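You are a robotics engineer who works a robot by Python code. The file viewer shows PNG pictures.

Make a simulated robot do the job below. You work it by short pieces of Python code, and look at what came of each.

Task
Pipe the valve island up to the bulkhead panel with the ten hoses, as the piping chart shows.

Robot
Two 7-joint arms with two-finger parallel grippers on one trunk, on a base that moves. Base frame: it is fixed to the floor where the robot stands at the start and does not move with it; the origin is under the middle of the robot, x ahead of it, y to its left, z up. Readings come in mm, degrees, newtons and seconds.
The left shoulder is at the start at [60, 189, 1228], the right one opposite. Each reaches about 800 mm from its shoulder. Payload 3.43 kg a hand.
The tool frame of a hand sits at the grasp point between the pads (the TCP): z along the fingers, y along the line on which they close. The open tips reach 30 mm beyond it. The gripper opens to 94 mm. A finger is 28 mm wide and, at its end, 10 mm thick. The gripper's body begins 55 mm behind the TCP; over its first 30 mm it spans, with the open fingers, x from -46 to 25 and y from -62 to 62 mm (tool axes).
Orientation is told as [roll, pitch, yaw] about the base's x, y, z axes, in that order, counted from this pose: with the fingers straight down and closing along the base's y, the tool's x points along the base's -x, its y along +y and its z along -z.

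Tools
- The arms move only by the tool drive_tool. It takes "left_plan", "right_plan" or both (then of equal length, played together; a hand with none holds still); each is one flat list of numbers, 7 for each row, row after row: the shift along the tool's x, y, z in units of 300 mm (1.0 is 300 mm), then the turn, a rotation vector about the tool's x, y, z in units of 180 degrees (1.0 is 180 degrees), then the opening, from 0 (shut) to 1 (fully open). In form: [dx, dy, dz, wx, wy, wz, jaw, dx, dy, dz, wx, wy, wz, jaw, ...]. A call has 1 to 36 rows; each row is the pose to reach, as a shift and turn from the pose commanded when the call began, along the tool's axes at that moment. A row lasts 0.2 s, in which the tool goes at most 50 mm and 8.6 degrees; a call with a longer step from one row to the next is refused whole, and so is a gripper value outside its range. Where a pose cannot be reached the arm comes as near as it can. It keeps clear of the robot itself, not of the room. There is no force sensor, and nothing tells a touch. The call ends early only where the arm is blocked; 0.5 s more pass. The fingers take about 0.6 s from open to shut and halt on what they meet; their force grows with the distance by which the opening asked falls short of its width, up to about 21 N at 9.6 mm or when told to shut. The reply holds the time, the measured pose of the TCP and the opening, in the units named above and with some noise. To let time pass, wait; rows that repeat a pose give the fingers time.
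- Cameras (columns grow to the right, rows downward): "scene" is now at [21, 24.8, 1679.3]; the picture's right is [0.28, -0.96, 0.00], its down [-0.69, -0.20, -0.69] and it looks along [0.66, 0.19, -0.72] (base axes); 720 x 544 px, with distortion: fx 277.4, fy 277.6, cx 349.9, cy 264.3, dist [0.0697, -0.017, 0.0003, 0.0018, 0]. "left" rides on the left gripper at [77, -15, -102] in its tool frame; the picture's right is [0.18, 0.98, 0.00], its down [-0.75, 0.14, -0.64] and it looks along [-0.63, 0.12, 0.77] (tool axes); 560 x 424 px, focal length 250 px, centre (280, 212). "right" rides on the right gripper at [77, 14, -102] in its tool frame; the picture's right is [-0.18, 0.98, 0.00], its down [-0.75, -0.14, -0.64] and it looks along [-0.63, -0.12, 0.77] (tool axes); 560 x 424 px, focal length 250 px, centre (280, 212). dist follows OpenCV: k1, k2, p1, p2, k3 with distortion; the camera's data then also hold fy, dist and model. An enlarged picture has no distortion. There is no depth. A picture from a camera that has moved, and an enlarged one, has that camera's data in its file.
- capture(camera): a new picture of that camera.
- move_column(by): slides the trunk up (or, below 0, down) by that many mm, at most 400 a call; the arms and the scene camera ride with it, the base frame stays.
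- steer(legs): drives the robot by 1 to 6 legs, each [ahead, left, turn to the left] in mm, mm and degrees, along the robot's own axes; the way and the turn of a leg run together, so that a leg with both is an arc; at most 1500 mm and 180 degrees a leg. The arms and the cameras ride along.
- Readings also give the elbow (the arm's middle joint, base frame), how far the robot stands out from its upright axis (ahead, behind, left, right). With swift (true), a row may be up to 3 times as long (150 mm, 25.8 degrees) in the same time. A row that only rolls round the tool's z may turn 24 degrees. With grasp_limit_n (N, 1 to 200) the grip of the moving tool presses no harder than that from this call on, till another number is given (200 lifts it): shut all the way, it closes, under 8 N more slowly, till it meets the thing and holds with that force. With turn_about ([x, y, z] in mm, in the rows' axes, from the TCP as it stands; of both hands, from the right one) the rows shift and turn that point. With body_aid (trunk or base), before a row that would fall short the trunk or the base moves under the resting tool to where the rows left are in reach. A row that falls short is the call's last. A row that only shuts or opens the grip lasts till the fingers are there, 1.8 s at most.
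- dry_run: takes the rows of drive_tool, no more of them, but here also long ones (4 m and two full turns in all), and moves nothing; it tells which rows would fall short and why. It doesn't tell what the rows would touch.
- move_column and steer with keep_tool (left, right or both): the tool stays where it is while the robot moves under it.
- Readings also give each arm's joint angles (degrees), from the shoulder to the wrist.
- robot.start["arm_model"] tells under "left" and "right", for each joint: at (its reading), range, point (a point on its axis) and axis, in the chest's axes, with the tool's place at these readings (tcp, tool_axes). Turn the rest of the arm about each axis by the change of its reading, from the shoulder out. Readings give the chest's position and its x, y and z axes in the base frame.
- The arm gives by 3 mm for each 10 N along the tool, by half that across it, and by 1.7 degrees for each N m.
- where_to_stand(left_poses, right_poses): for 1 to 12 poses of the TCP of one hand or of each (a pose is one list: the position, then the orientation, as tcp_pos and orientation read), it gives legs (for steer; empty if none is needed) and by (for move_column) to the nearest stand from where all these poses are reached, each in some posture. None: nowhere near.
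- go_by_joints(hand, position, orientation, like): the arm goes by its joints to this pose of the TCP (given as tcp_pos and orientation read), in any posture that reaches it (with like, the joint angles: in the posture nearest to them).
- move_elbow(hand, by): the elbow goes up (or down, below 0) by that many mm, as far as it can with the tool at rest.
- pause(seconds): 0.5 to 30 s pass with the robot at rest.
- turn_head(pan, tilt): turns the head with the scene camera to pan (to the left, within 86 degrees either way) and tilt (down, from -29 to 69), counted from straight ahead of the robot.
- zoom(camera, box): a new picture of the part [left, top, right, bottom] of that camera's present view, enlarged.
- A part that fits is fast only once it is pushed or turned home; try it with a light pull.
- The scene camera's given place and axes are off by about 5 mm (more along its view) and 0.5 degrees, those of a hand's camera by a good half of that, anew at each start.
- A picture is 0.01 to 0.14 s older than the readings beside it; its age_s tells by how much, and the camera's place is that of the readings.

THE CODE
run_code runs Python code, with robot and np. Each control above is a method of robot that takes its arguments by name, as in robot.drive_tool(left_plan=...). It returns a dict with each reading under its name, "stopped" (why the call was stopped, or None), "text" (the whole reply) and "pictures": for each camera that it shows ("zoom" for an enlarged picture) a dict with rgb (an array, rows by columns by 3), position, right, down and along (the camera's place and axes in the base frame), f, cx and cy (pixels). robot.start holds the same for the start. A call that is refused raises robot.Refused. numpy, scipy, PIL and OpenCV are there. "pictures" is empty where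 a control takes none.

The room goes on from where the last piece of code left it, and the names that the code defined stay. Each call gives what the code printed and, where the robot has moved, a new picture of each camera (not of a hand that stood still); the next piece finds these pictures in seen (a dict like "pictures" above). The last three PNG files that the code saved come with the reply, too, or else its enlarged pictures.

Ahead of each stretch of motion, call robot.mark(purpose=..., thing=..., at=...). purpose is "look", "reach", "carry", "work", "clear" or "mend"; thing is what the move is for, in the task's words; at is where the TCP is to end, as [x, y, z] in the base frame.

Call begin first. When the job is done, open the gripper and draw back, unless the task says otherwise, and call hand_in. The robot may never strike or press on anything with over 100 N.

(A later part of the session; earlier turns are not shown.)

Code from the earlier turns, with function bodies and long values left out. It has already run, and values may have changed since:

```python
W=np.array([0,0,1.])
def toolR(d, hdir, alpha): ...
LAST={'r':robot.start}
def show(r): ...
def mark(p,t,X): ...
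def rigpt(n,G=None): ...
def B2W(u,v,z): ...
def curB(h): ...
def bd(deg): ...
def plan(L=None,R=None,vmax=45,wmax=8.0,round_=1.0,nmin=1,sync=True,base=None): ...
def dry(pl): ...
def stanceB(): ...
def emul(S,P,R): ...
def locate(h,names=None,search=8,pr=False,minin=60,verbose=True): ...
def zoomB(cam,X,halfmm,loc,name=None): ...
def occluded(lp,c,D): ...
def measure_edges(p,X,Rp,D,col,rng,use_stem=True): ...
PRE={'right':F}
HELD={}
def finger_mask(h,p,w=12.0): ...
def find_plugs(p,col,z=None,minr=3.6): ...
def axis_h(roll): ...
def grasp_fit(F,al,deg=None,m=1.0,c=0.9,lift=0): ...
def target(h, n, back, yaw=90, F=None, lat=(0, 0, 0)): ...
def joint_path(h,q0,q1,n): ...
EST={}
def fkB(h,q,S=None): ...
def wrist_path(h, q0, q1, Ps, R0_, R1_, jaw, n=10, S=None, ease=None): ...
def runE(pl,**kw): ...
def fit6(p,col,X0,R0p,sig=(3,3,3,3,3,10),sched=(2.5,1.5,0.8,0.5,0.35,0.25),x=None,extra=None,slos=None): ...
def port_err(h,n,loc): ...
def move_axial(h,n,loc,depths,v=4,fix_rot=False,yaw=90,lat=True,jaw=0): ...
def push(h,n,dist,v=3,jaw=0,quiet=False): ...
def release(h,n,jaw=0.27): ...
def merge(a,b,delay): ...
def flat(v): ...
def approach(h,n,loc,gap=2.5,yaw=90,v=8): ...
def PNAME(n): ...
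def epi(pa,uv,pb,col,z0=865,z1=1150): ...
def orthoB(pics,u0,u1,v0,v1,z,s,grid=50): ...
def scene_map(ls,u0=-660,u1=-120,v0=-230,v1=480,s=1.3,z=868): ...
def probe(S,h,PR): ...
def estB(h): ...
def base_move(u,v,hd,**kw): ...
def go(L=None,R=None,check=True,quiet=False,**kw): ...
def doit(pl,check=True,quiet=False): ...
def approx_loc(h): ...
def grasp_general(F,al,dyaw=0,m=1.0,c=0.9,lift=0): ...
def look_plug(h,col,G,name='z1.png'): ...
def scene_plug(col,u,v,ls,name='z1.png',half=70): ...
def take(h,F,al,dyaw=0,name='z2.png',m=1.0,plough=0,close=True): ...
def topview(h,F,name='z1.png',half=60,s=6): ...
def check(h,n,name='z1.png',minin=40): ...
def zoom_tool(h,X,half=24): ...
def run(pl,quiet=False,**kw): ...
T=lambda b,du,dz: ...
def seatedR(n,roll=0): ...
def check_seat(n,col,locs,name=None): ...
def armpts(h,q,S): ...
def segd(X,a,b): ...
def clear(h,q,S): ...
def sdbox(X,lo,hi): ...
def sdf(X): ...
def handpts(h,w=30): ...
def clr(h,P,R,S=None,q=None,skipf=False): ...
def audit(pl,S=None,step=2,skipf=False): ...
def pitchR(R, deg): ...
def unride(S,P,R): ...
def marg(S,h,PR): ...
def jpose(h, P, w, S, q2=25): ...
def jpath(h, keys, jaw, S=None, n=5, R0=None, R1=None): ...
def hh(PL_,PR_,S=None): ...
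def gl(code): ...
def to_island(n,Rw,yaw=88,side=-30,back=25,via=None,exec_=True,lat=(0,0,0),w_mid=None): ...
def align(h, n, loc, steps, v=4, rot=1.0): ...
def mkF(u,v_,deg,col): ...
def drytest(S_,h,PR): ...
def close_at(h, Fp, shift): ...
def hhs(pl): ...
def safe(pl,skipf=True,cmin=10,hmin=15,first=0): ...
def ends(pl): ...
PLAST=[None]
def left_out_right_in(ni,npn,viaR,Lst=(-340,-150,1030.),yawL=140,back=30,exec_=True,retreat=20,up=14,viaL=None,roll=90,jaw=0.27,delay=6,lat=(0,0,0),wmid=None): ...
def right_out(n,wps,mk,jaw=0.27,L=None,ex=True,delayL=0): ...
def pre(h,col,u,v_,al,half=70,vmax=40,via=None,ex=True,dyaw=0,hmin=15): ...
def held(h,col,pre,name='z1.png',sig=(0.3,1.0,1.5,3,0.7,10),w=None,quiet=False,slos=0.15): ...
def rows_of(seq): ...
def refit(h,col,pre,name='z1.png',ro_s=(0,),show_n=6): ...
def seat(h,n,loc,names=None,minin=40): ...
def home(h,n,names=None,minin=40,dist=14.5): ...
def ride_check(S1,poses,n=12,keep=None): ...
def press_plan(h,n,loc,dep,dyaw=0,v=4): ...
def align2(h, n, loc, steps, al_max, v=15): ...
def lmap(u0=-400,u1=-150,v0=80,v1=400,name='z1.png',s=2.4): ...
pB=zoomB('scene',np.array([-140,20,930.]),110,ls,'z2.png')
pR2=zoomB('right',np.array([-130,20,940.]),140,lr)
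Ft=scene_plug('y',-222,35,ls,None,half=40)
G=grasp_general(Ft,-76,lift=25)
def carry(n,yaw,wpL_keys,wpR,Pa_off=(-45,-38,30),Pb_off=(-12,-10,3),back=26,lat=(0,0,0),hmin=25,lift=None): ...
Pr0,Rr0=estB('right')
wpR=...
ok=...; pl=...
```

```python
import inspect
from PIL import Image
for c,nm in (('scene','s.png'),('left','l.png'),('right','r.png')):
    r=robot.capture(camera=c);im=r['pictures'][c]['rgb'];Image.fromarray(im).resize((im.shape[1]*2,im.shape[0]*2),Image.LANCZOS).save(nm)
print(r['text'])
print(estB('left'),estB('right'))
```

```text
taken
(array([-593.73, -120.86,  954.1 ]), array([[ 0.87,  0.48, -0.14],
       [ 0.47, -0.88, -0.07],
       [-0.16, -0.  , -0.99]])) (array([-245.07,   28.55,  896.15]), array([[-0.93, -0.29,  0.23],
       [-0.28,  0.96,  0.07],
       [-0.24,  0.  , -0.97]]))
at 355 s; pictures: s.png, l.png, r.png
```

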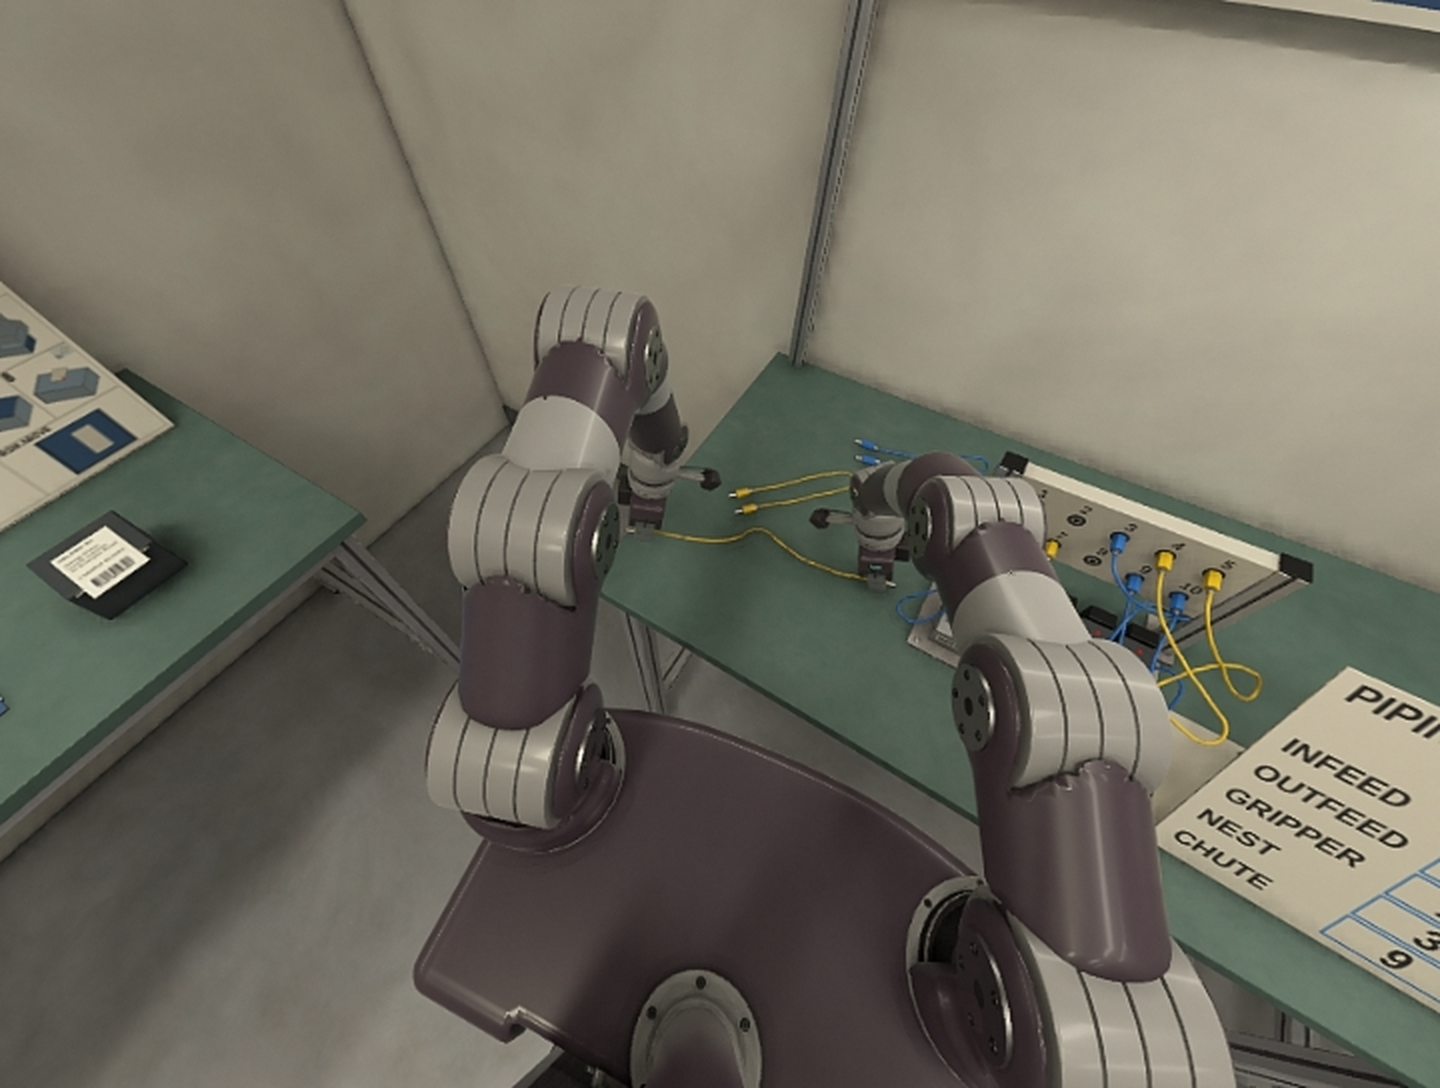

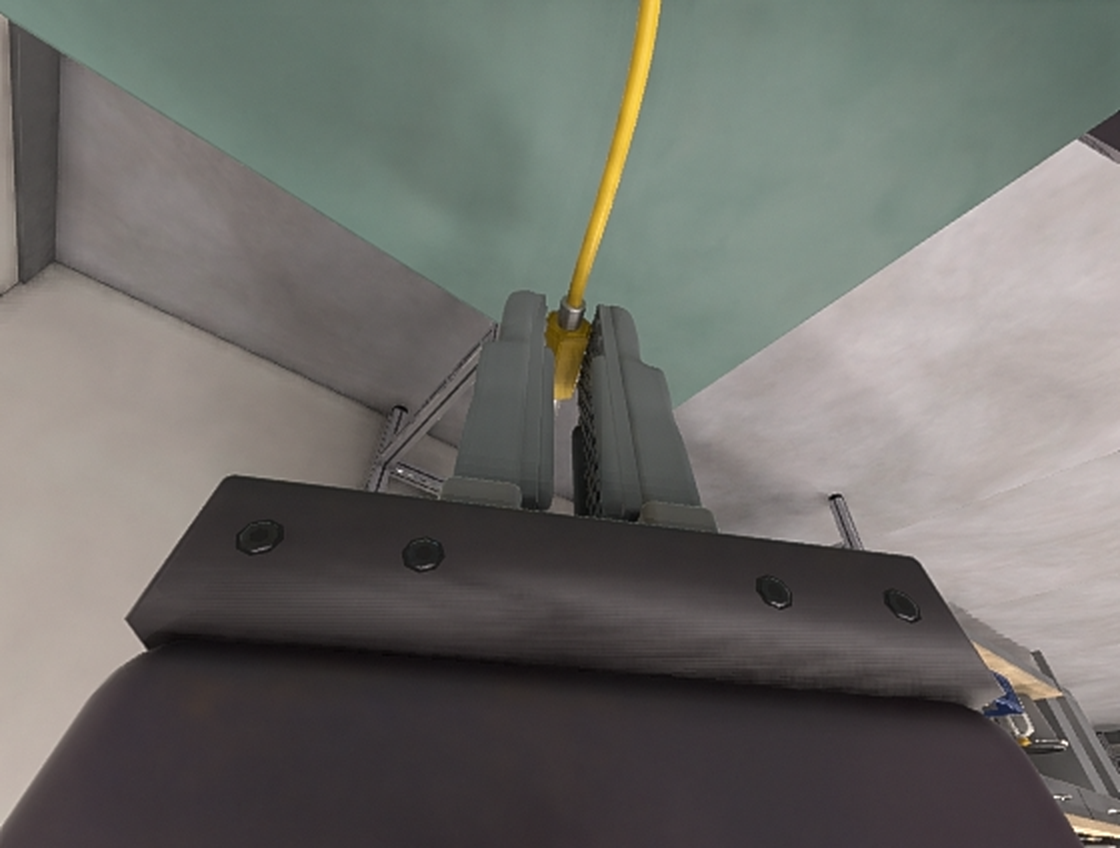

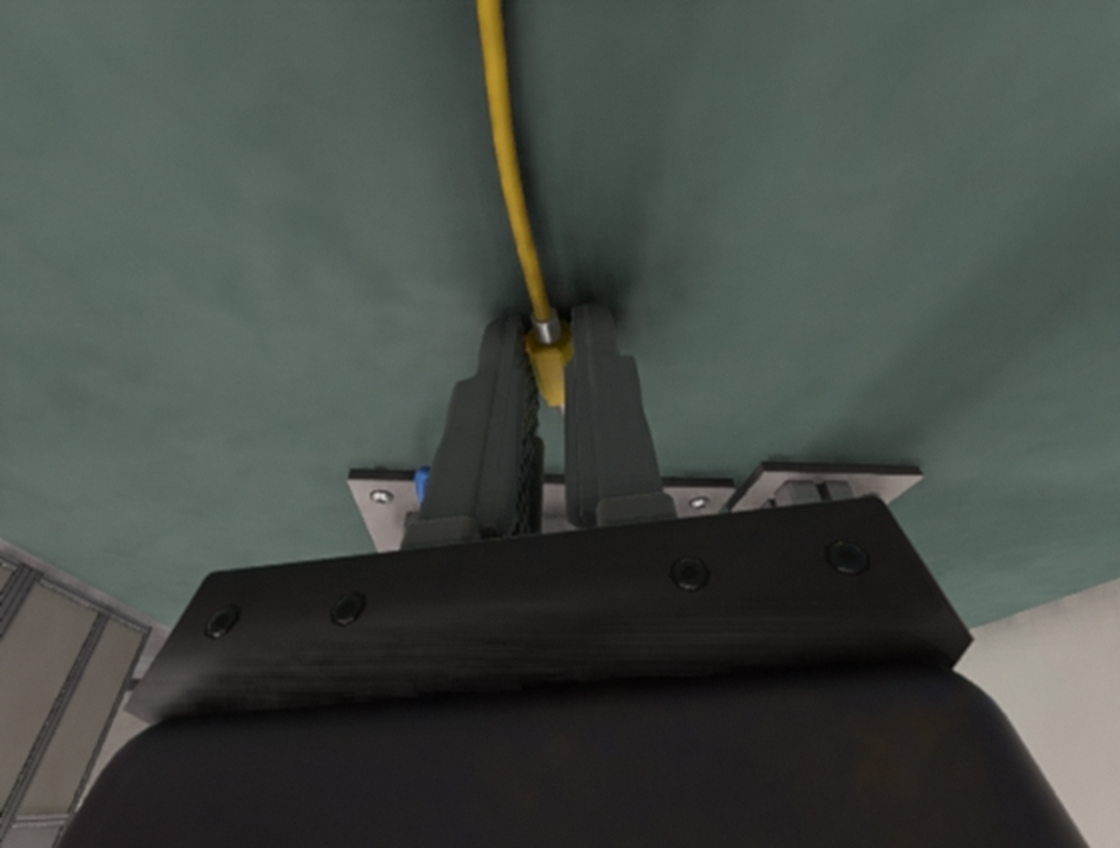

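```python
print({n:rigpt(n).round(1) for n in ('A1','B1','B2','P1','P2','P8','P3')})
HELD['left']=held('left','y',PRE['left'],name='z1.png');HELD['right']=held('right','y',PRE['right'],name='z2.png')
print(LAST['r']['left_width'],LAST['r']['right_width'],LAST['r']['left_joint angles'],LAST['r']['right_joint angles'])
Pr0,Rr0=estB('right')
def wR(lst,al=-77): return [(Pr0+np.array([0,-2,25.]),Rr0,0,18)]+[(np.array(P,float),toolR(bd(d),W,al),0)+tuple(v) for P,d,*v in lst]
wpR=wR([((-228,15,1020),30,45),((-150,40,1150),48,45),((20,95,1190),62,45)])
pl,ok=carry('B2',86,[((-520,-115,985),(-3,12,125),40),((-400,-115,1015),(0,-22,135),35)],wpR)
for i,(a,b) in enumerate(zip(pl['left'],pl['right'])): print(i,a[0].round(),b[0].round(),int(hh(a[:2],b[:2])))
```

```text
{'A1': array([-104.,   38.,  910.]), 'B1': array([-104.,    0.,  910.]), 'B2': array([-52.,   0., 910.]), 'P1': array([-104. ,  140.9, 1053.8]), 'P2': array([ -52. ,  140.9, 1053.8]), 'P8': array([  0. , 140.9, 993.8]), 'P3': array([   0. ,  140.9, 1053.8])}
held left dx [-0.44  0.16  0.28 -2.35 -0.91 16.2 ] X [-15.42  -0.44  29.3 ] tip [-30.29  -0.68  31.27] alpha -82.4 med 0.031 n 85 score 64 corner margin 1.32
held right dx [ -0.    -0.33  -0.36  -1.2   -0.08 -21.89] X [-14.28  -0.    31.05] tip [-28.92  -0.02  34.33] alpha -77.4 med 0.018 n 81 score 67 corner margin 0.50
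12.9 13.5 [11.2, 43.5, 25.3, 88.5, -22.4, 25.3, 118.1] [-19.7, 66.3, 21.7, 53.7, -20.0, 43.3, 117.7]
hand-hand 150 135 118 95 77 72 80 94 113 134 155 179 201 198 198 204 211 217 218 217 216 213 min 72 | left margin 9 clear 51 table at 21 | right margin 4 clear 70 panel at 5 OK
dry 21 rows: every row is in reach
ends [363. 310. 264. 253. 265. 289. 313. 273. 248. 232. 228.]
dry 23 rows: left hand would fall short: row 23 (row 23: the arm would meet the robot's body; short by 16.0 mm and 0.0 degrees; the last pose is in reach with the trunk moved by -50.0 mm; with body_aid the robot looks for a place from which the rows are in reach)
0 [-594. -121.  954.] [-245.   29.  896.] 150
1 [-568. -119.  965.] [-245.   27.  914.] 135
2 [-542. -117.  976.] [-241.   24.  943.] 118
3 [-512. -115.  986.] [-235.   19.  982.] 95
4 [-480. -115.  995.] [-223.   18. 1021.] 77
5 [-447. -115. 1003.] [-205.   22. 1058.] 72
6 [-414. -115. 1011.] [-184.   29. 1093.] 80
7 [-381. -112. 1013.] [-162.   36. 1128.] 94
8 [-348. -106. 1010.] [-133.   46. 1151.] 113
9 [-314. -101. 1006.] [ -96.   57. 1163.] 134
10 [-281.  -95. 1003.] [ -57.   70. 1172.] 155
11 [-248.  -90. 1000.] [ -19.   82. 1181.] 179
12 [-214.  -84.  997.] [  20.   95. 1190.] 201
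13 [-183.  -79.  994.] [  20.   95. 1190.] 198
14 [-159.  -75.  991.] [  20.   95. 1190.] 198
15 [-141.  -72.  989.] [  20.   95. 1190.] 204
16 [-122.  -69.  987.] [  20.   95. 1190.] 211
17 [-104.  -64.  984.] [  20.   95. 1190.] 217
18 [-88. -56. 977.] [  20.   95. 1190.] 218
19 [-75. -44. 965.] [  20.   95. 1190.] 217
20 [-63. -35. 958.] [  20.   95. 1190.] 216
21 [-54. -27. 955.] [  20.   95. 1190.] 213
at 355 s; pictures: scene, z1.png, z2.png
```

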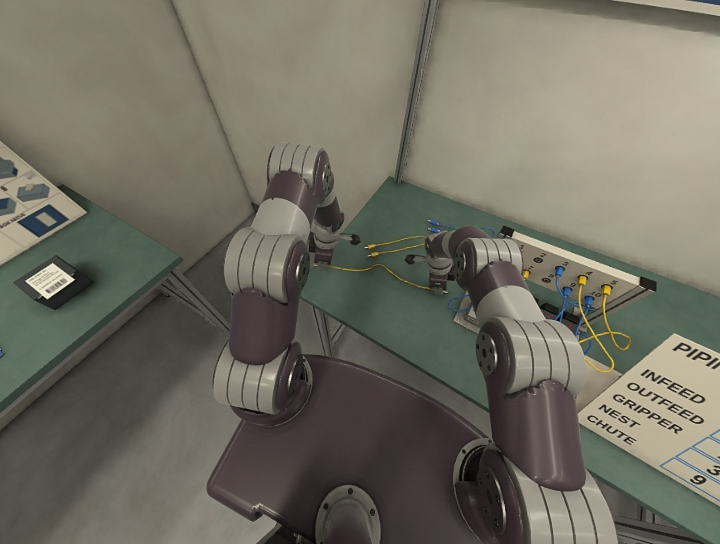

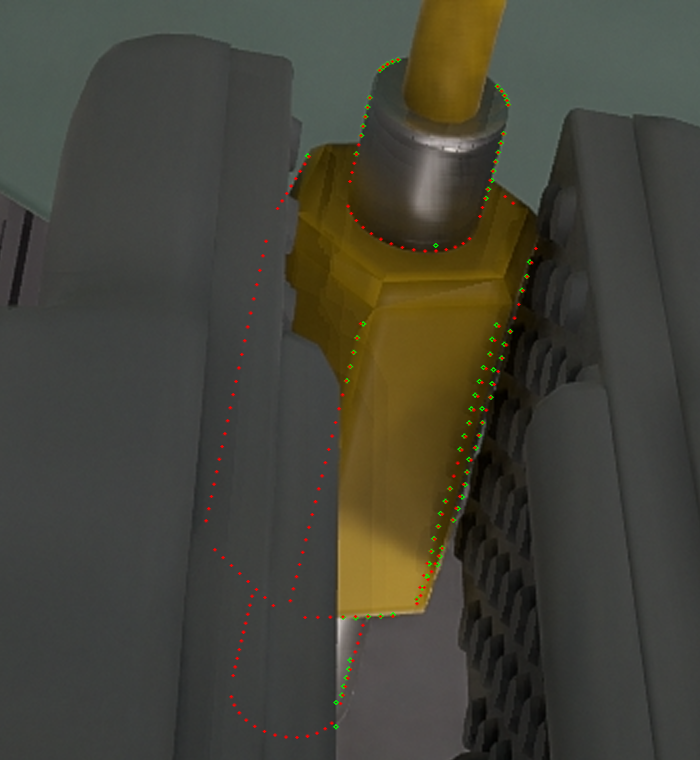

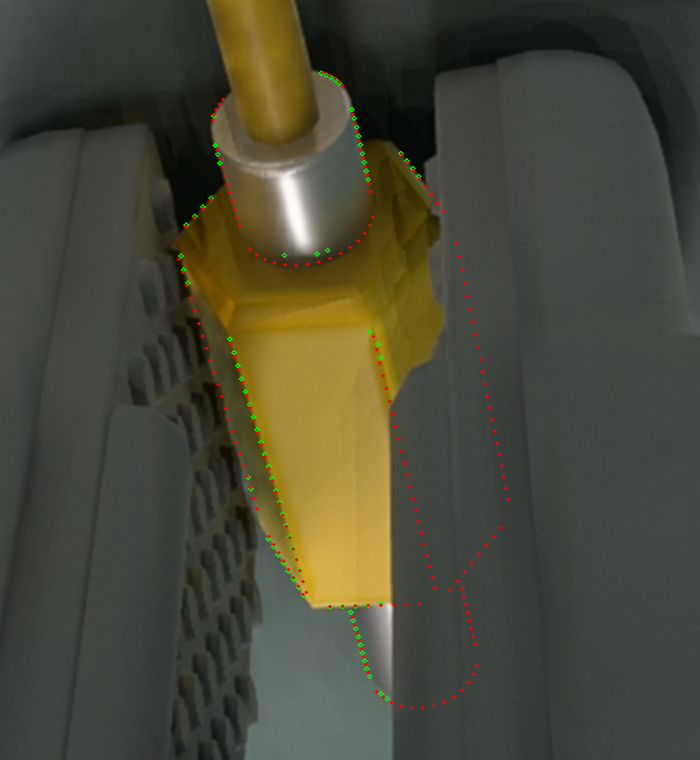

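```python
for yaw in (82,78,74):
    print(yaw);pl,ok=carry('B2',yaw,[((-520,-115,985),(-3,12,125),40),((-400,-115,1015),(0,-22,135),35)],wpR);print(ok, marg(stanceB(),'left',target('left','B2',-8,yaw=yaw)))
print(stanceB())
```

```text
82
hand-hand 150 135 118 96 78 74 82 96 116 137 159 183 210 203 202 207 213 218 220 218 216 213 min 74 | left margin 6 clear 51 table at 21 | right margin 4 clear 70 panel at 5 OK
dry 21 rows: every row is in reach
ends [363. 311. 266. 255. 268. 292. 317. 274. 249. 232. 228.]
dry 23 rows: left hand would fall short: row 23 (row 23: the arm would meet the robot's body; short by 16.0 mm and 0.0 degrees; the last pose is in reach with the trunk moved by -50.0 mm; with body_aid the robot looks for a place from which the rows are in reach)
False (np.float64(8.88196468413122), array([-61.66,  77.  ,  41.26,  37.95,  48.69, -65.85, 163.12]))
78
hand-hand 150 135 118 96 78 74 82 96 116 137 159 183 210 203 202 207 214 219 220 219 217 213 min 74 | left margin 4 clear 49 island at 21 | right margin 4 clear 70 panel at 5 OK
dry 21 rows: every row is in reach
ends [363. 311. 266. 256. 268. 292. 317. 275. 249. 232. 228.]
dry 23 rows: left hand would fall short: row 23 (row 23: the arm would meet the robot's body; short by 8.0 mm and 0.0 degrees; the last pose is in reach with the trunk moved by -50.0 mm; with body_aid the robot looks for a place from which the rows are in reach)
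False (np.float64(6.642896966600688), array([-59.98,  74.  ,  47.34,  35.5 ,  42.54, -64.67, 165.36]))
74
hand-hand 150 135 117 94 74 69 77 91 111 132 155 180 207 204 208 214 220 222 219 217 214 min 69 | left margin 3 clear 43 island at 20 | right margin 4 clear 70 panel at 5 OK
dry 20 rows: every row is in reach
ends [363. 309. 261. 248. 258. 281. 303. 265. 240. 230. 224.]
dry 22 rows: left hand would fall short: row 22 (row 22: the arm would meet the robot's body; short by 9.0 mm and 0.0 degrees; another posture of the arm reaches the last pose; with body_aid the robot looks for a place from which the rows are in reach)
False (np.float64(5.333382886996105), array([-58.12,  71.  ,  55.65,  29.19,  36.59, -62.4 , 166.67]))
(np.float64(-219.57367413780156), np.float64(-513.2733607761111), np.float64(99.79875175861507), 1249.0)
at 355 s; pictures: scene
```

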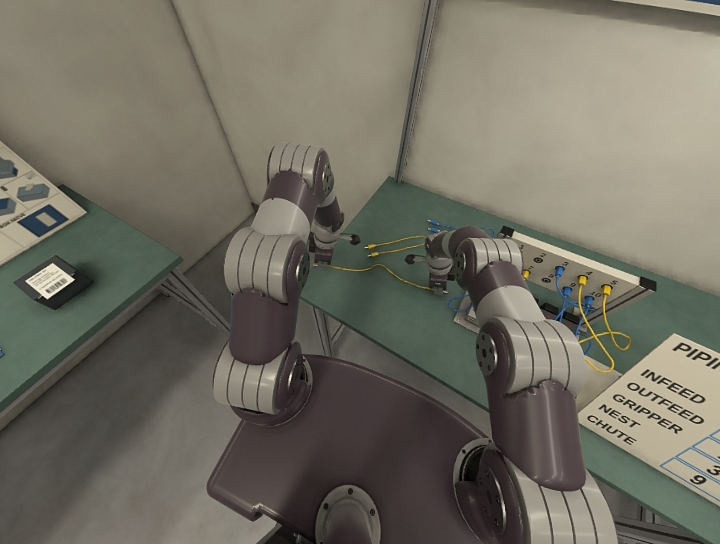

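```python
S0=stanceB()
def presstest(S_,n,yaw,back=-8,F=None,keys=[((-520,-115,985),(-3,12,125),40),((-400,-115,1015),(0,-22,135),35)]):
    Pl0,Rl0=estB('left');q0=np.array(LAST['r']['left_joint angles']);S=stanceB()
    Pi,Ri=emul(S_,*target('left',n,26,yaw=yaw,F=F));Ph,_=emul(S_,*target('left',n,back,yaw=yaw,F=F));Pa=Pi+np.array((-45,-38,30));q1=marg(S,'left',(Pa,Ri))[1]
    wpL=jpath('left',[(Pl0,q0[4:],q0[1])]+keys+[(Pa,q1[4:],q1[1])],0,R0=Rl0,R1=Ri,n=4)+[(Pi,Ri,0,22),(Ph,Ri,0,10)]
    pl=plan(L=wpL,base={'left':estB('left')},vmax=35,wmax=8.3);print(np.round(S_),yaw,int(marg(S,'left',(Ph,Ri))[0]),end=' ');return dry(pl)
for dz in(-15,-25,-40):
    for yaw in(86,82):
        presstest(S0[:3]+(S0[3]+dz,),'B2',yaw)
for dz in(0,-25,-40):
    S_=S0[:3]+(S0[3]+dz,);print(dz,'R P1',marg(S_,'right',target('right','P1',30))[0],marg(S_,'right',target('right','P1',-5))[0],'R now',marg(S_,'right',estB('right'))[0],'wait',marg(S_,'right',wpR[-1][:2])[0])
```

```text
[-220. -513.  100. 1234.] 86 10 dry 23 rows: left hand would fall short: row 22 (row 22: the arm would meet the robot's body; short by 10.0 mm and 0.0 degrees; the last pose is in reach with the trunk moved by -50.0 mm; with body_aid the robot looks for a place from which the rows are in reach)
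[-220. -513.  100. 1234.] 82 9 dry 23 rows: left hand would fall short: row 23 (row 23: the arm would meet the robot's body; short by 10.0 mm and 0.0 degrees; another posture of the arm reaches the last pose; with body_aid the robot looks for a place from which the rows are in reach)
[-220. -513.  100. 1224.] 86 10 dry 23 rows: left hand would fall short: row 14, 22 (row 14: the arm would meet the other arm; short by 14.0 mm and 5.0 degrees; another posture of the arm reaches the last pose; with body_aid the robot looks for a place from which the rows are in reach)
[-220. -513.  100. 1224.] 82 9 dry 23 rows: left hand would fall short: row 23 (row 23: the arm would meet the robot's body; short by 6.0 mm and 0.0 degrees; another posture of the arm reaches the last pose; with body_aid the robot looks for a place from which the rows are in reach)
[-220. -513.  100. 1209.] 86 13 dry 24 rows: left hand would fall short: row 15 (row 15: the arm would meet the other arm; short by 19.0 mm and 8.0 degrees; another posture of the arm reaches the last pose; with body_aid the robot looks for a place from which the rows are in reach)
[-220. -513.  100. 1209.] 82 10 dry 23 rows: every row is in reach
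0 R P1 21.754476524963223 15.617650471510231 R now 14.384165692631875 wait 4.115678719356545
-25 R P1 18.584033888020308 12.423819702890725 R now 13.407358348001154 wait -0.12187559882143262
-40 R P1 16.461975195841944 10.34951618577955 R now 12.606169401027778 wait -2.7374464901973
at 355 s; pictures: scene
```

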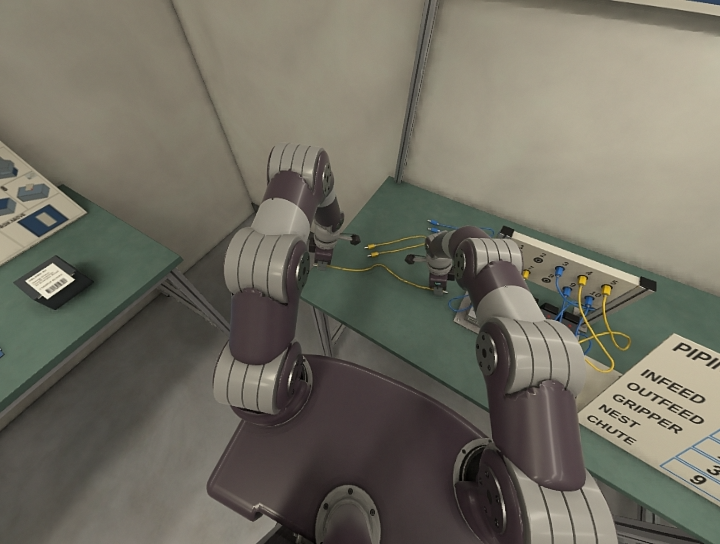

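```python
def presstest(S_,n,yaw,back=-8,F=None,keys=[((-520,-115,985),(-3,12,125),40),((-400,-115,1015),(0,-22,135),35)],wR_=None):
    Pl0,Rl0=estB('left');q0=np.array(LAST['r']['left_joint angles']);S=stanceB()
    Pi,Ri=emul(S_,*target('left',n,26,yaw=yaw,F=F));Ph,_=emul(S_,*target('left',n,back,yaw=yaw,F=F));Pa=Pi+np.array((-45,-38,30));q1=marg(S,'left',(Pa,Ri))[1]
    wpL=jpath('left',[(Pl0,q0[4:],q0[1])]+keys+[(Pa,q1[4:],q1[1])],0,R0=Rl0,R1=Ri,n=4)+[(Pi,Ri,0,22),(Ph,Ri,0,10)]
    pl=plan(L=wpL,R=wR_,base={h:estB(h) for h in('left','right')},vmax=35,wmax=8.3,sync=False);print(np.round(S_),yaw,int(marg(S,'left',(Ph,Ri))[0]),end=' ');return dry(pl)
for du,dv,dh,dz in((0,0,0,-30),(0,0,0,-40),(20,0,0,0),(0,-20,0,0),(0,20,0,0),(-20,0,0,0),(0,0,4,0),(0,0,-4,0),(40,0,0,0)):
    presstest((S0[0]+du,S0[1]+dv,S0[2]+dh,S0[3]+dz),'B2',84,wR_=wpR)
```

```text
[-220. -513.  100. 1219.] 84 10 dry 23 rows: every row is in reach
[-220. -513.  100. 1209.] 84 10 dry 23 rows: every row is in reach
[-200. -513.  100. 1249.] 84 8 dry 23 rows: left hand would fall short: row 23 (row 23: the arm would meet the robot's body; short by 9.0 mm and 0.0 degrees; the last pose is in reach with the trunk moved by -50.0 mm; with body_aid the robot looks for a place from which the rows are in reach)
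[-220. -533.  100. 1249.] 84 10 dry 23 rows: left hand would fall short: row 22 (row 22: the arm would meet the robot's body; short by 10.0 mm and 0.0 degrees; the last pose is in reach with the trunk moved by -50.0 mm; with body_aid the robot looks for a place from which the rows are in reach)
[-220. -493.  100. 1249.] 84 8 dry 24 rows: left hand would fall short: row 24 (row 24: the arm would meet the robot's body; short by 10.0 mm and 0.0 degrees; the last pose is in reach with the trunk moved by -50.0 mm; with body_aid the robot looks for a place from which the rows are in reach)
[-240. -513.  100. 1249.] 84 12 dry 24 rows: left hand would fall short: row 23, 24 (row 23: the arm would meet the robot's body; short by 10.0 mm and 0.0 degrees; the last pose is in reach with the trunk moved by -50.0 mm; with body_aid the robot looks for a place from which the rows are in reach)
[-220. -513.  104. 1249.] 84 12 dry 24 rows: left hand would fall short: row 23, 24 (row 23: the arm would meet the robot's body; short by 9.0 mm and 0.0 degrees; the last pose is in reach with the trunk moved by -50.0 mm; with body_aid the robot looks for a place from which the rows are in reach)
[-220. -513.   96. 1249.] 84 8 dry 23 rows: left hand would fall short: row 23 (row 23: the arm would meet the robot's body; short by 7.0 mm and 0.0 degrees; the last pose is in reach with the trunk moved by -50.0 mm; with body_aid the robot looks for a place from which the rows are in reach)
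[-180. -513.  100. 1249.] 84 6 dry 23 rows: left hand would fall short: row 23 (row 23: the arm would meet the robot's body; short by 10.0 mm and 0.0 degrees; the last pose is in reach with the trunk moved by -50.0 mm; with body_aid the robot looks for a place from which the rows are in reach)
at 355 s; pictures: scene
```

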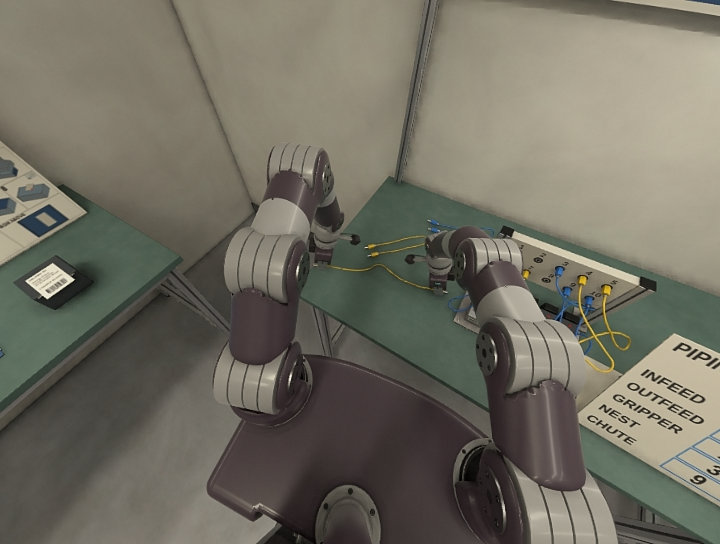

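```python
S1=S0[:3]+(S0[3]-38,)
for P,d in (((20,95,1190),62),((20,95,1160),62),((0,70,1160),62),((0,70,1150),70),((-20,60,1150),62)):
    PR=(np.array(P,float),toolR(bd(d),W,-77));m,q=marg(S1,'right',PR);print(P,d,int(m),clr('right',*PR,S1,q),int(hh(target('left','B2',0,yaw=84),PR,S1)))
print(marg(S1,'left',estB('left'))[0],marg(S1,'right',estB('right'))[0])
mark('carry','yellow hose to valve port B2',B2W(*estB('left')[0]))
E_=dict(EST);r=robot.move_column(by=-38,keep_tool='both');LAST['r']=r;show(r);print(stanceB(),curB('left')[0],curB('right')[0],r['stopped'])
```

```text
(20, 95, 1190) 62 -2 (np.float64(66.92359275165596), 'panel') 236
(20, 95, 1160) 62 2 (np.float64(38.518495528175556), 'panel') 210
(0, 70, 1160) 62 6 (np.float64(54.05259164995313), 'panel') 196
(0, 70, 1150) 70 9 (np.float64(49.94889815132617), 'panel') 185
(-20, 60, 1150) 62 9 (np.float64(56.99580400573752), 'panel') 176
27.755004532769966 12.70259727515591
left B [-592.67 -119.49  951.5 ] o [-0.2, -9.3, 177.3] w 12.9 q [ 11.  37.  27.  89. -19.  29. 115.]
right B [-245.27   29.99  894.1 ] o [-0.4, -13.9, -14.2] w 13.5 q [-20.  60.  23.  57. -19.  45. 117.]
base [-219.57 -513.27] 99.8 chest z 1214.0 t 356.1 stopped None
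(np.float64(-219.57367413780156), np.float64(-513.2733607761111), np.float64(99.79875175861507), 1214.0) [-592.67 -119.49  951.5 ] [-245.27   29.99  894.1 ] None
at 356 s; pictures: scene
```

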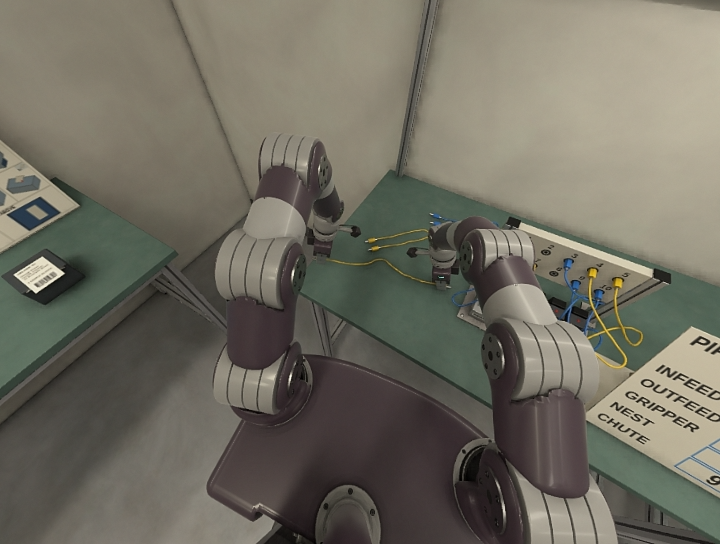

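```python
Pr0,Rr0=estB('right')
wpR=wR([((-228,15,1010),30,45),((-150,35,1130),48,45),((0,70,1152),68,45)])
pl,ok=carry('B2',84,[((-520,-115,985),(-3,12,125),36),((-400,-115,1015),(0,-22,135),32)],wpR)
print(ok)
if ok:
    mark('carry','yellow hose to valve port B2',B2W(*pl['left'][-1][0]));runE(pl);l=check('left','B2')
```

```text
hand-hand 148 135 119 100 85 82 89 102 119 138 159 182 167 157 154 158 163 168 169 168 166 164 min 82 | left margin 10 clear 51 table at 21 | right margin 8 clear 66 panel at 5 OK
dry 21 rows: every row is in reach
ends [362. 312. 272. 261. 270. 290. 272. 227. 200. 183. 179.]
dry 23 rows: every row is in reach
True
left B [-57.14 -25.64 951.2 ] o [5.0, 82.2, -122.5] w 12.4 q [-63.  56.  60.  35.  54. -63. 157.]
right B [   0.19   71.8  1150.2 ] o [0.1, -12.8, 36.6] w 12.3 q [13. 29.  6. 85. -6. 48. 22.]
base [-219.57 -513.27] 99.8 chest z 1207.1 t 361.6 stopped None
  err left [-2.45  1.24 -3.94] [-0.19  0.25 -0.06]
  err right [ 0.19  1.8  -1.8 ] [-0.15  0.17  0.02]
held left dx [-0.04 -0.16 -0.19 -1.66 -0.03  7.81] X [-14.91  -0.04  29.54] tip [-29.75  -0.05  31.69] alpha -81.8 med 0.017 n 77 score 67 corner margin 0.83
left ['A1', 'B1', 'P6', 'P7', 'P8', 'A4', 'B4', 'P9', 'B5', 'P10'] rms 0.004 TCP [-55.96 -27.24 953.53] | -reading [ 1.18 -1.6   2.33] [ 0.08 -0.06 -0.56] | -camgiven [ 0.06 -3.37  1.08] [-0.08 -0.07 -0.57]
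port B2 tip lateral [-0.43 -0.04  0.  ] depth -9.81 tilt [ 0.48 -0.76  0.  ]
at 362 s; pictures: scene, right, left, z1.png
```

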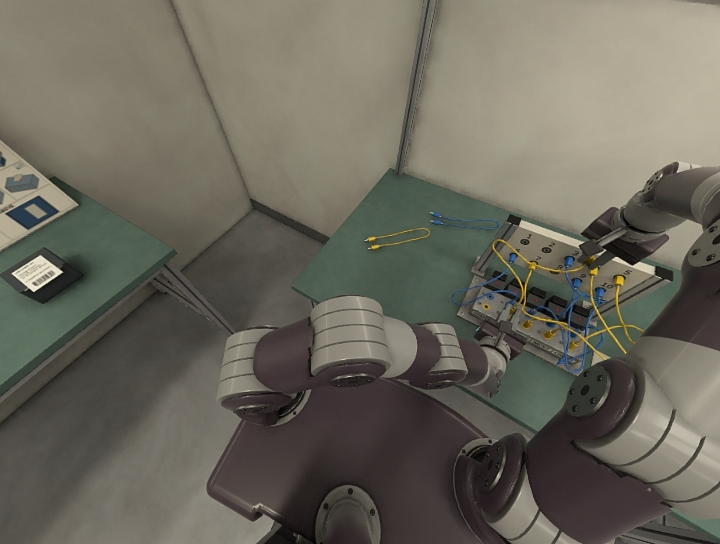

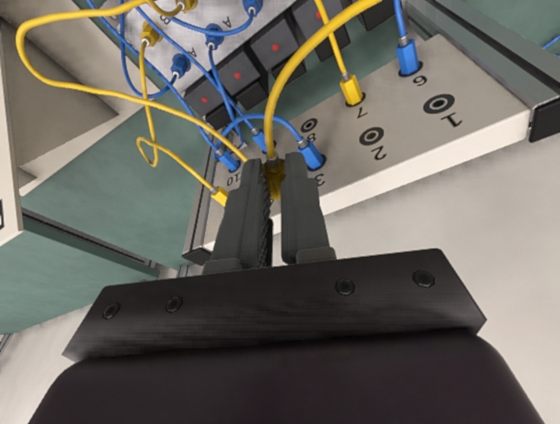

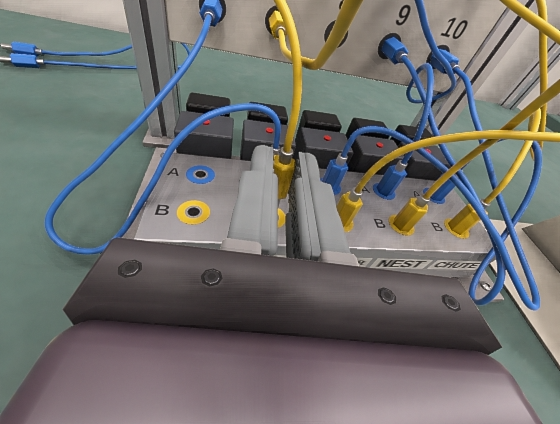

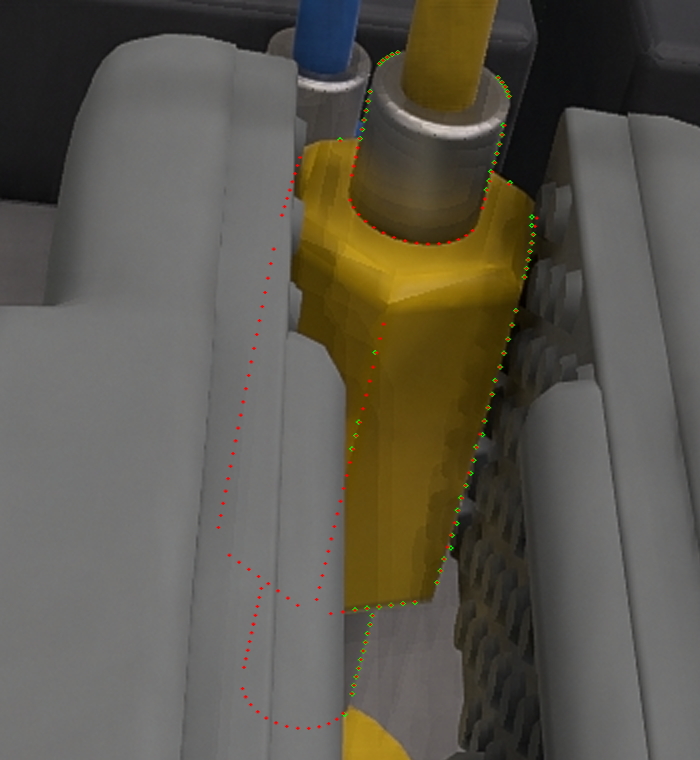

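```python
print(dry(move_axial('left','B2',l,[-1.5,7,22],v=3.5))['text'][:0])
l,ok=seat('left','B2',l);print(ok)
```

```text
dry 10 rows: every row is in reach

held left dx [ 0.   -0.41 -0.41 -0.67  0.21  6.1 ] X [-14.64   0.    29.74] tip [-29.45   0.06  32.15] alpha -80.8 med 0.014 n 77 score 68 corner margin 0.59
left ['A1', 'B1', 'A3', 'B3', 'A4', 'B4', 'P9', 'B5', 'P10'] rms 0.006 TCP [-55.33 -27.1  938.12] | -reading [ 1.87 -1.19  1.52] [ 0.07 -0.08 -0.44] | -camgiven [ 0.9  -1.73  1.99] [-0.05 -0.11 -0.5 ]
port B2 tip lateral [0.32 0.76 0.  ] depth 5.22 tilt [ 1.72 -1.13  0.  ]
port B2 tip lateral [0.32 0.76 0.  ] depth 5.22 tilt [ 1.72 -1.13  0.  ]
held left dx [-0.04 -0.38 -0.42 -1.32  0.26  4.25] X [-14.64  -0.04  29.71] tip [-29.47   0.03  31.95] alpha -81.4 med 0.009 n 72 score 66 corner margin 0.59
left ['A1', 'B1', 'A3', 'B3', 'A4', 'B4', 'P9', 'A5', 'B5', 'P10'] rms 0.005 TCP [-55.29 -27.25 927.91] | -reading [ 1.93 -0.97  2.01] [ 0.18 -0.09 -0.56] | -camgiven [ 0.55 -2.54  1.74] [-0.03 -0.08 -0.46]
port B2 tip lateral [0.33 0.83 0.  ] depth 15.08 tilt [ 1.78 -1.21  0.  ]
port B2 tip lateral [0.33 0.83 0.  ] depth 15.08 tilt [ 1.78 -1.21  0.  ]
held left dx [-0.02 -0.32 -0.35 -1.62  0.12  3.94] X [-14.72  -0.02  29.66] tip [-29.56   0.01  31.83] alpha -81.7 med 0.013 n 76 score 65 corner margin 0.66
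left ['A1', 'B1', 'A3', 'B3', 'A4', 'B4', 'P9', 'A5', 'B5', 'P10'] rms 0.005 TCP [-55.38 -26.68 928.59] | -reading [ 0.42 -1.15  1.59] [ 0.1  -0.08 -0.62] | -camgiven [ 0.34 -2.06  1.26] [ 0.04 -0.01 -0.47]
port B2 tip lateral [0.17 0.46 0.  ] depth 15.15 tilt [ 0.13 -0.76  0.  ]
port B2 tip lateral [0.17 0.46 0.  ] depth 15.15 tilt [ 0.13 -0.76  0.  ]
left B [-55.8  -25.53 927.  ] o [3.8, 81.8, -123.7] w 12.2 q [-63.  61.  58.  32.  54. -63. 157.]
right B [   1.42   74.19 1149.2 ] o [0.1, -12.7, 36.6] w 12.3 q [13. 29.  6. 85. -6. 48. 22.]
base [-219.49 -513.22] 99.8 chest z 1207.1 t 364.9 stopped None
True
at 365 s; pictures: scene, left, z1.png
```

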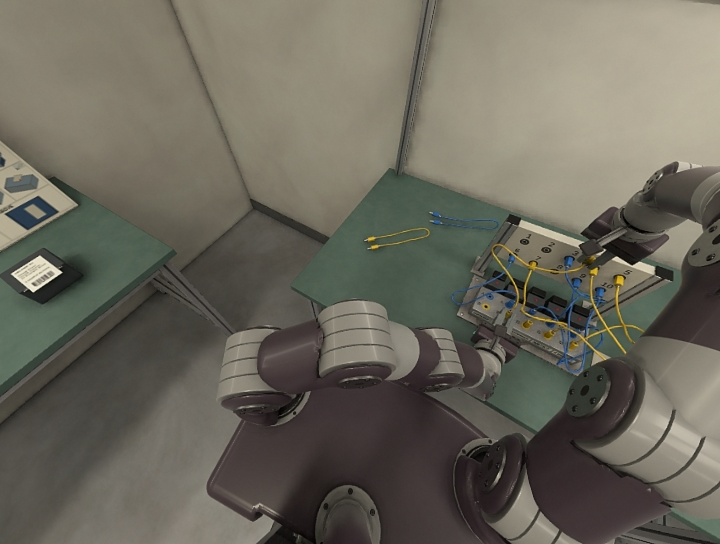

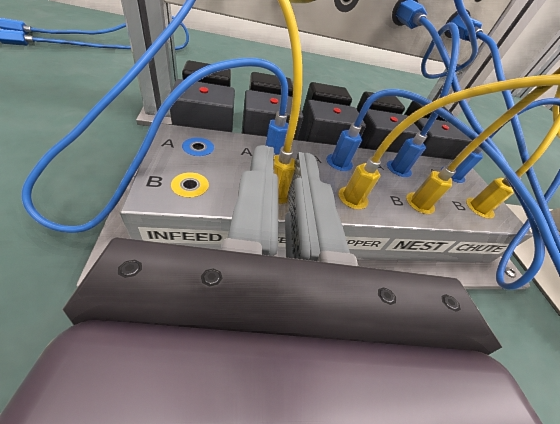

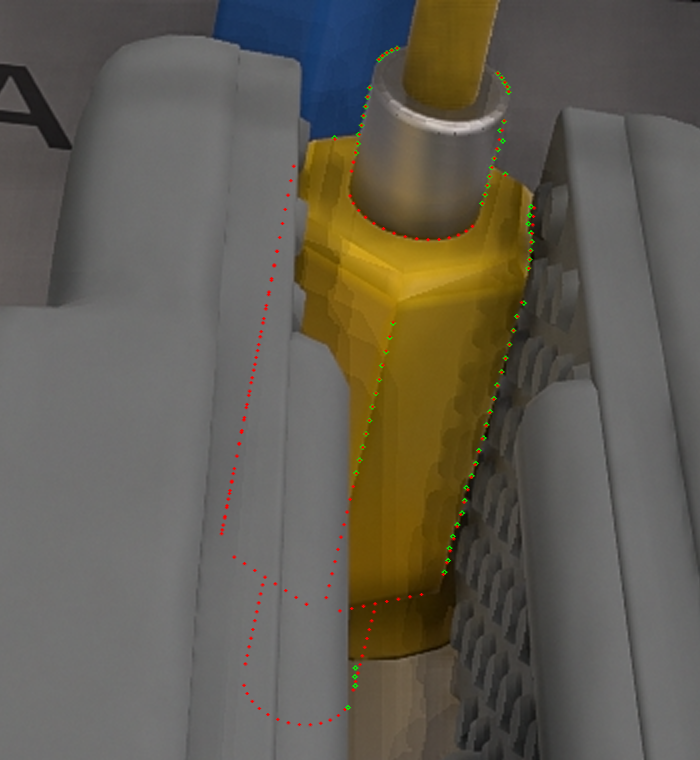

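```python
left_out_right_in('B2','P1',[((45,-35,65),-12),((8,-14,14),-3)],exec_=False,delay=4)
pl=PLAST[0]
for i,(a,b) in enumerate(zip(pl['left'],pl['right'])): print(i,a[0].round(),b[0].round(),int(hh(a[:2],b[:2])))
print(HELD['right']['al'],HELD['right']['X'],HELD['right']['med'])
HELD['right']=held('right','y',PRE['right'],name='z2.png')
ls=locate('scene',minin=40);p=zoomB('scene',np.array([-80,40,1000.]),170,ls,'z1.png')
```

```text
held right dx [-0.1  -1.5  -1.42  0.35 -0.72 -6.43] X [-12.97  -0.1   31.93] tip [-27.52  -0.28  35.6 ] alpha -75.8 med 0.025 n 81 score 67 corner margin -0.52
[-103.84   90.55 1081.62] (np.float64(18.61688233891956), array([ 2.27, 44.  , -5.4 , 90.99, -2.8 , 36.38,  8.86]))
hand-hand 187 185 178 164 150 126 103 80 61 53 56 60 69 81 95 109 125 140 150 158 167 min 53 | left margin 11 clear 25 table at 0 | right margin 7 clear 50 panel at 10 OK
dry 20 rows: every row is in reach
0 [-56. -27. 929.] [   0.   70. 1152.] 187
1 [-57. -39. 937.] [   0.   70. 1152.] 185
2 [-60. -48. 945.] [   0.   70. 1152.] 178
3 [-66. -51. 951.] [   0.   70. 1152.] 164
4 [-73. -55. 957.] [   0.   70. 1152.] 150
5 [-80. -58. 964.] [ -27.   63. 1149.] 126
6 [-93. -63. 973.] [ -53.   59. 1143.] 103
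7 [-109.  -68.  982.] [ -72.   63. 1128.] 80
8 [-129.  -71.  989.] [ -87.   72. 1107.] 61
9 [-150.  -75.  996.] [ -98.   81. 1092.] 53
10 [-171.  -79. 1003.] [-104.   91. 1082.] 56
11 [-192.  -83. 1010.] [-104.   91. 1082.] 60
12 [-212.  -89. 1014.] [-104.   91. 1082.] 69
13 [-230.  -96. 1017.] [-104.   91. 1082.] 81
14 [-248. -105. 1020.] [-104.   91. 1082.] 95
15 [-264. -113. 1021.] [-104.   91. 1082.] 109
16 [-280. -121. 1023.] [-104.   91. 1082.] 125
17 [-296. -128. 1025.] [-104.   91. 1082.] 140
18 [-311. -136. 1027.] [-104.   91. 1082.] 150
19 [-326. -143. 1028.] [-104.   91. 1082.] 158
20 [-340. -150. 1030.] [-104.   91. 1082.] 167
-75.83843302632405 [-12.97  -0.1   31.93] 0.025189666628760304
held right dx [-0.12 -1.5  -1.43  0.39 -0.77 -6.68] X [-12.96  -0.12  31.93] tip [-27.5   -0.32  35.61] alpha -75.8 med 0.026 n 81 score 67 corner margin -0.53
scene ['A1', 'B1', 'P1', 'P6', 'A2', 'P2', 'P7', 'B3', 'P3', 'P8', 'A4', 'B4', 'P9', 'A5', 'B5', 'P5', 'P10'] rms 0.009 [-0.29  3.27 -2.23] [ 0.13  0.04 -0.09]
at 365 s; pictures: scene, z2.png, z1.png
```

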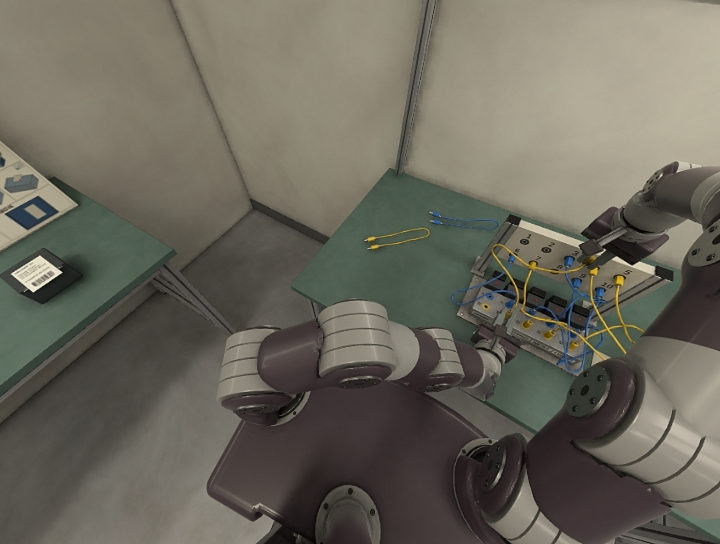

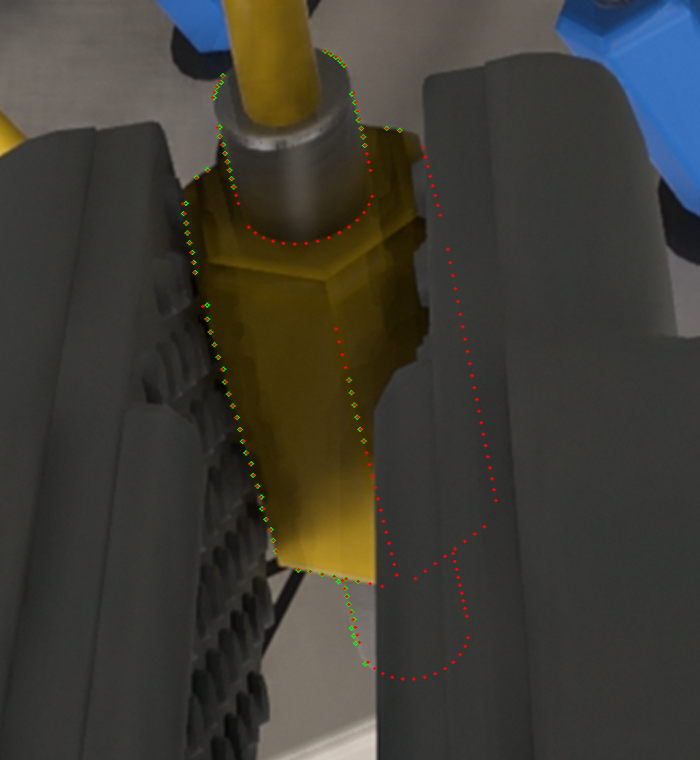

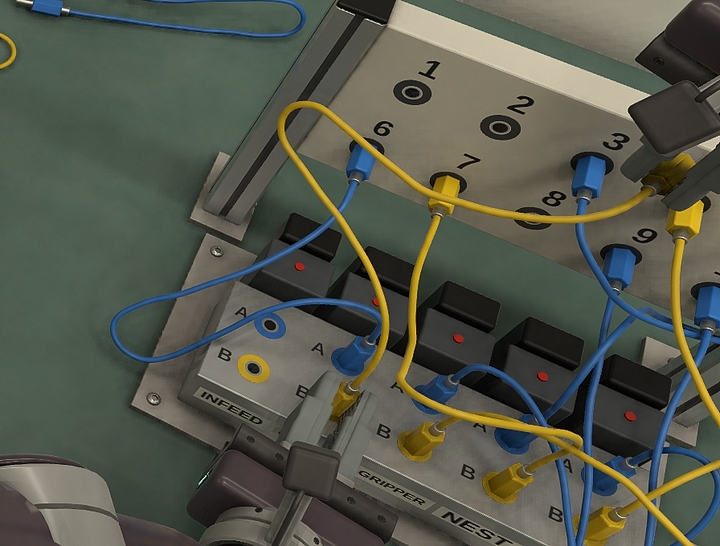

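```python
PRE['right']=dict(HELD['right']);PRE['right']['col']='y'
ok=left_out_right_in('B2','P1',[((50,-45,62),-10),((10,-20,16),-3)],delay=5)
if ok: l=check('right','P1')
```

```text
held right dx [-0.26 -0.04 -0.02  0.11 -1.08 -7.29] X [-12.94  -0.26  31.96] tip [-27.47  -0.54  35.67] alpha -75.7 med 0.025 n 85 score 72 corner margin -0.54
[-103.87   90.5  1081.61] (np.float64(18.892076925805462), array([ 2.3 , 44.  , -5.56, 91.26, -2.69, 36.11,  8.4 ]))
hand-hand 187 185 178 164 150 137 111 88 68 54 49 55 69 81 94 109 125 140 150 158 168 min 49 | left margin 11 clear 25 table at 0 | right margin 7 clear 50 panel at 12 OK
dry 20 rows: every row is in reach
left B [-339.15 -153.25 1027.  ] o [-0.2, -12.1, 109.4] w 30.5 q [-30.  17.  24. 114. -30.  23.  98.]
right B [-103.89   92.03 1079.2 ] o [-0.1, -14.4, 59.7] w 12.3 q [ 3. 35. 12. 82. -3. 37.  8.]
base [-219.57 -513.27] 99.8 chest z 1209.5 t 372.0 stopped None
  err left [ 0.85 -3.25 -3.  ] [ 0.15 -0.03  0.78]
  err right [-0.02  1.53 -2.41] [ 0.1  -0.1  -0.01]
held right dx [-0.29 -0.07 -0.05  0.22 -1.18 -7.11] X [-12.9   -0.29  31.99] tip [-27.42  -0.6   35.72] alpha -75.6 med 0.022 n 78 score 67 corner margin -0.57
right ['P2', 'P7', 'P3', 'P8', 'A4', 'P4', 'P9', 'A5', 'P5', 'P10'] rms 0.005 TCP [-102.09   91.09 1082.17] | -reading [ 1.81 -0.95  2.97] [ 0.04  0.21 -0.4 ] | -camgiven [ 2.37 -1.8   3.08] [-0.17 -0.04 -0.08]
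port P1 tip lateral [2.04 0.   0.59] depth -14.38 tilt [ 0.02  0.   -0.5 ]
at 372 s; pictures: scene, right, left, z1.png
```

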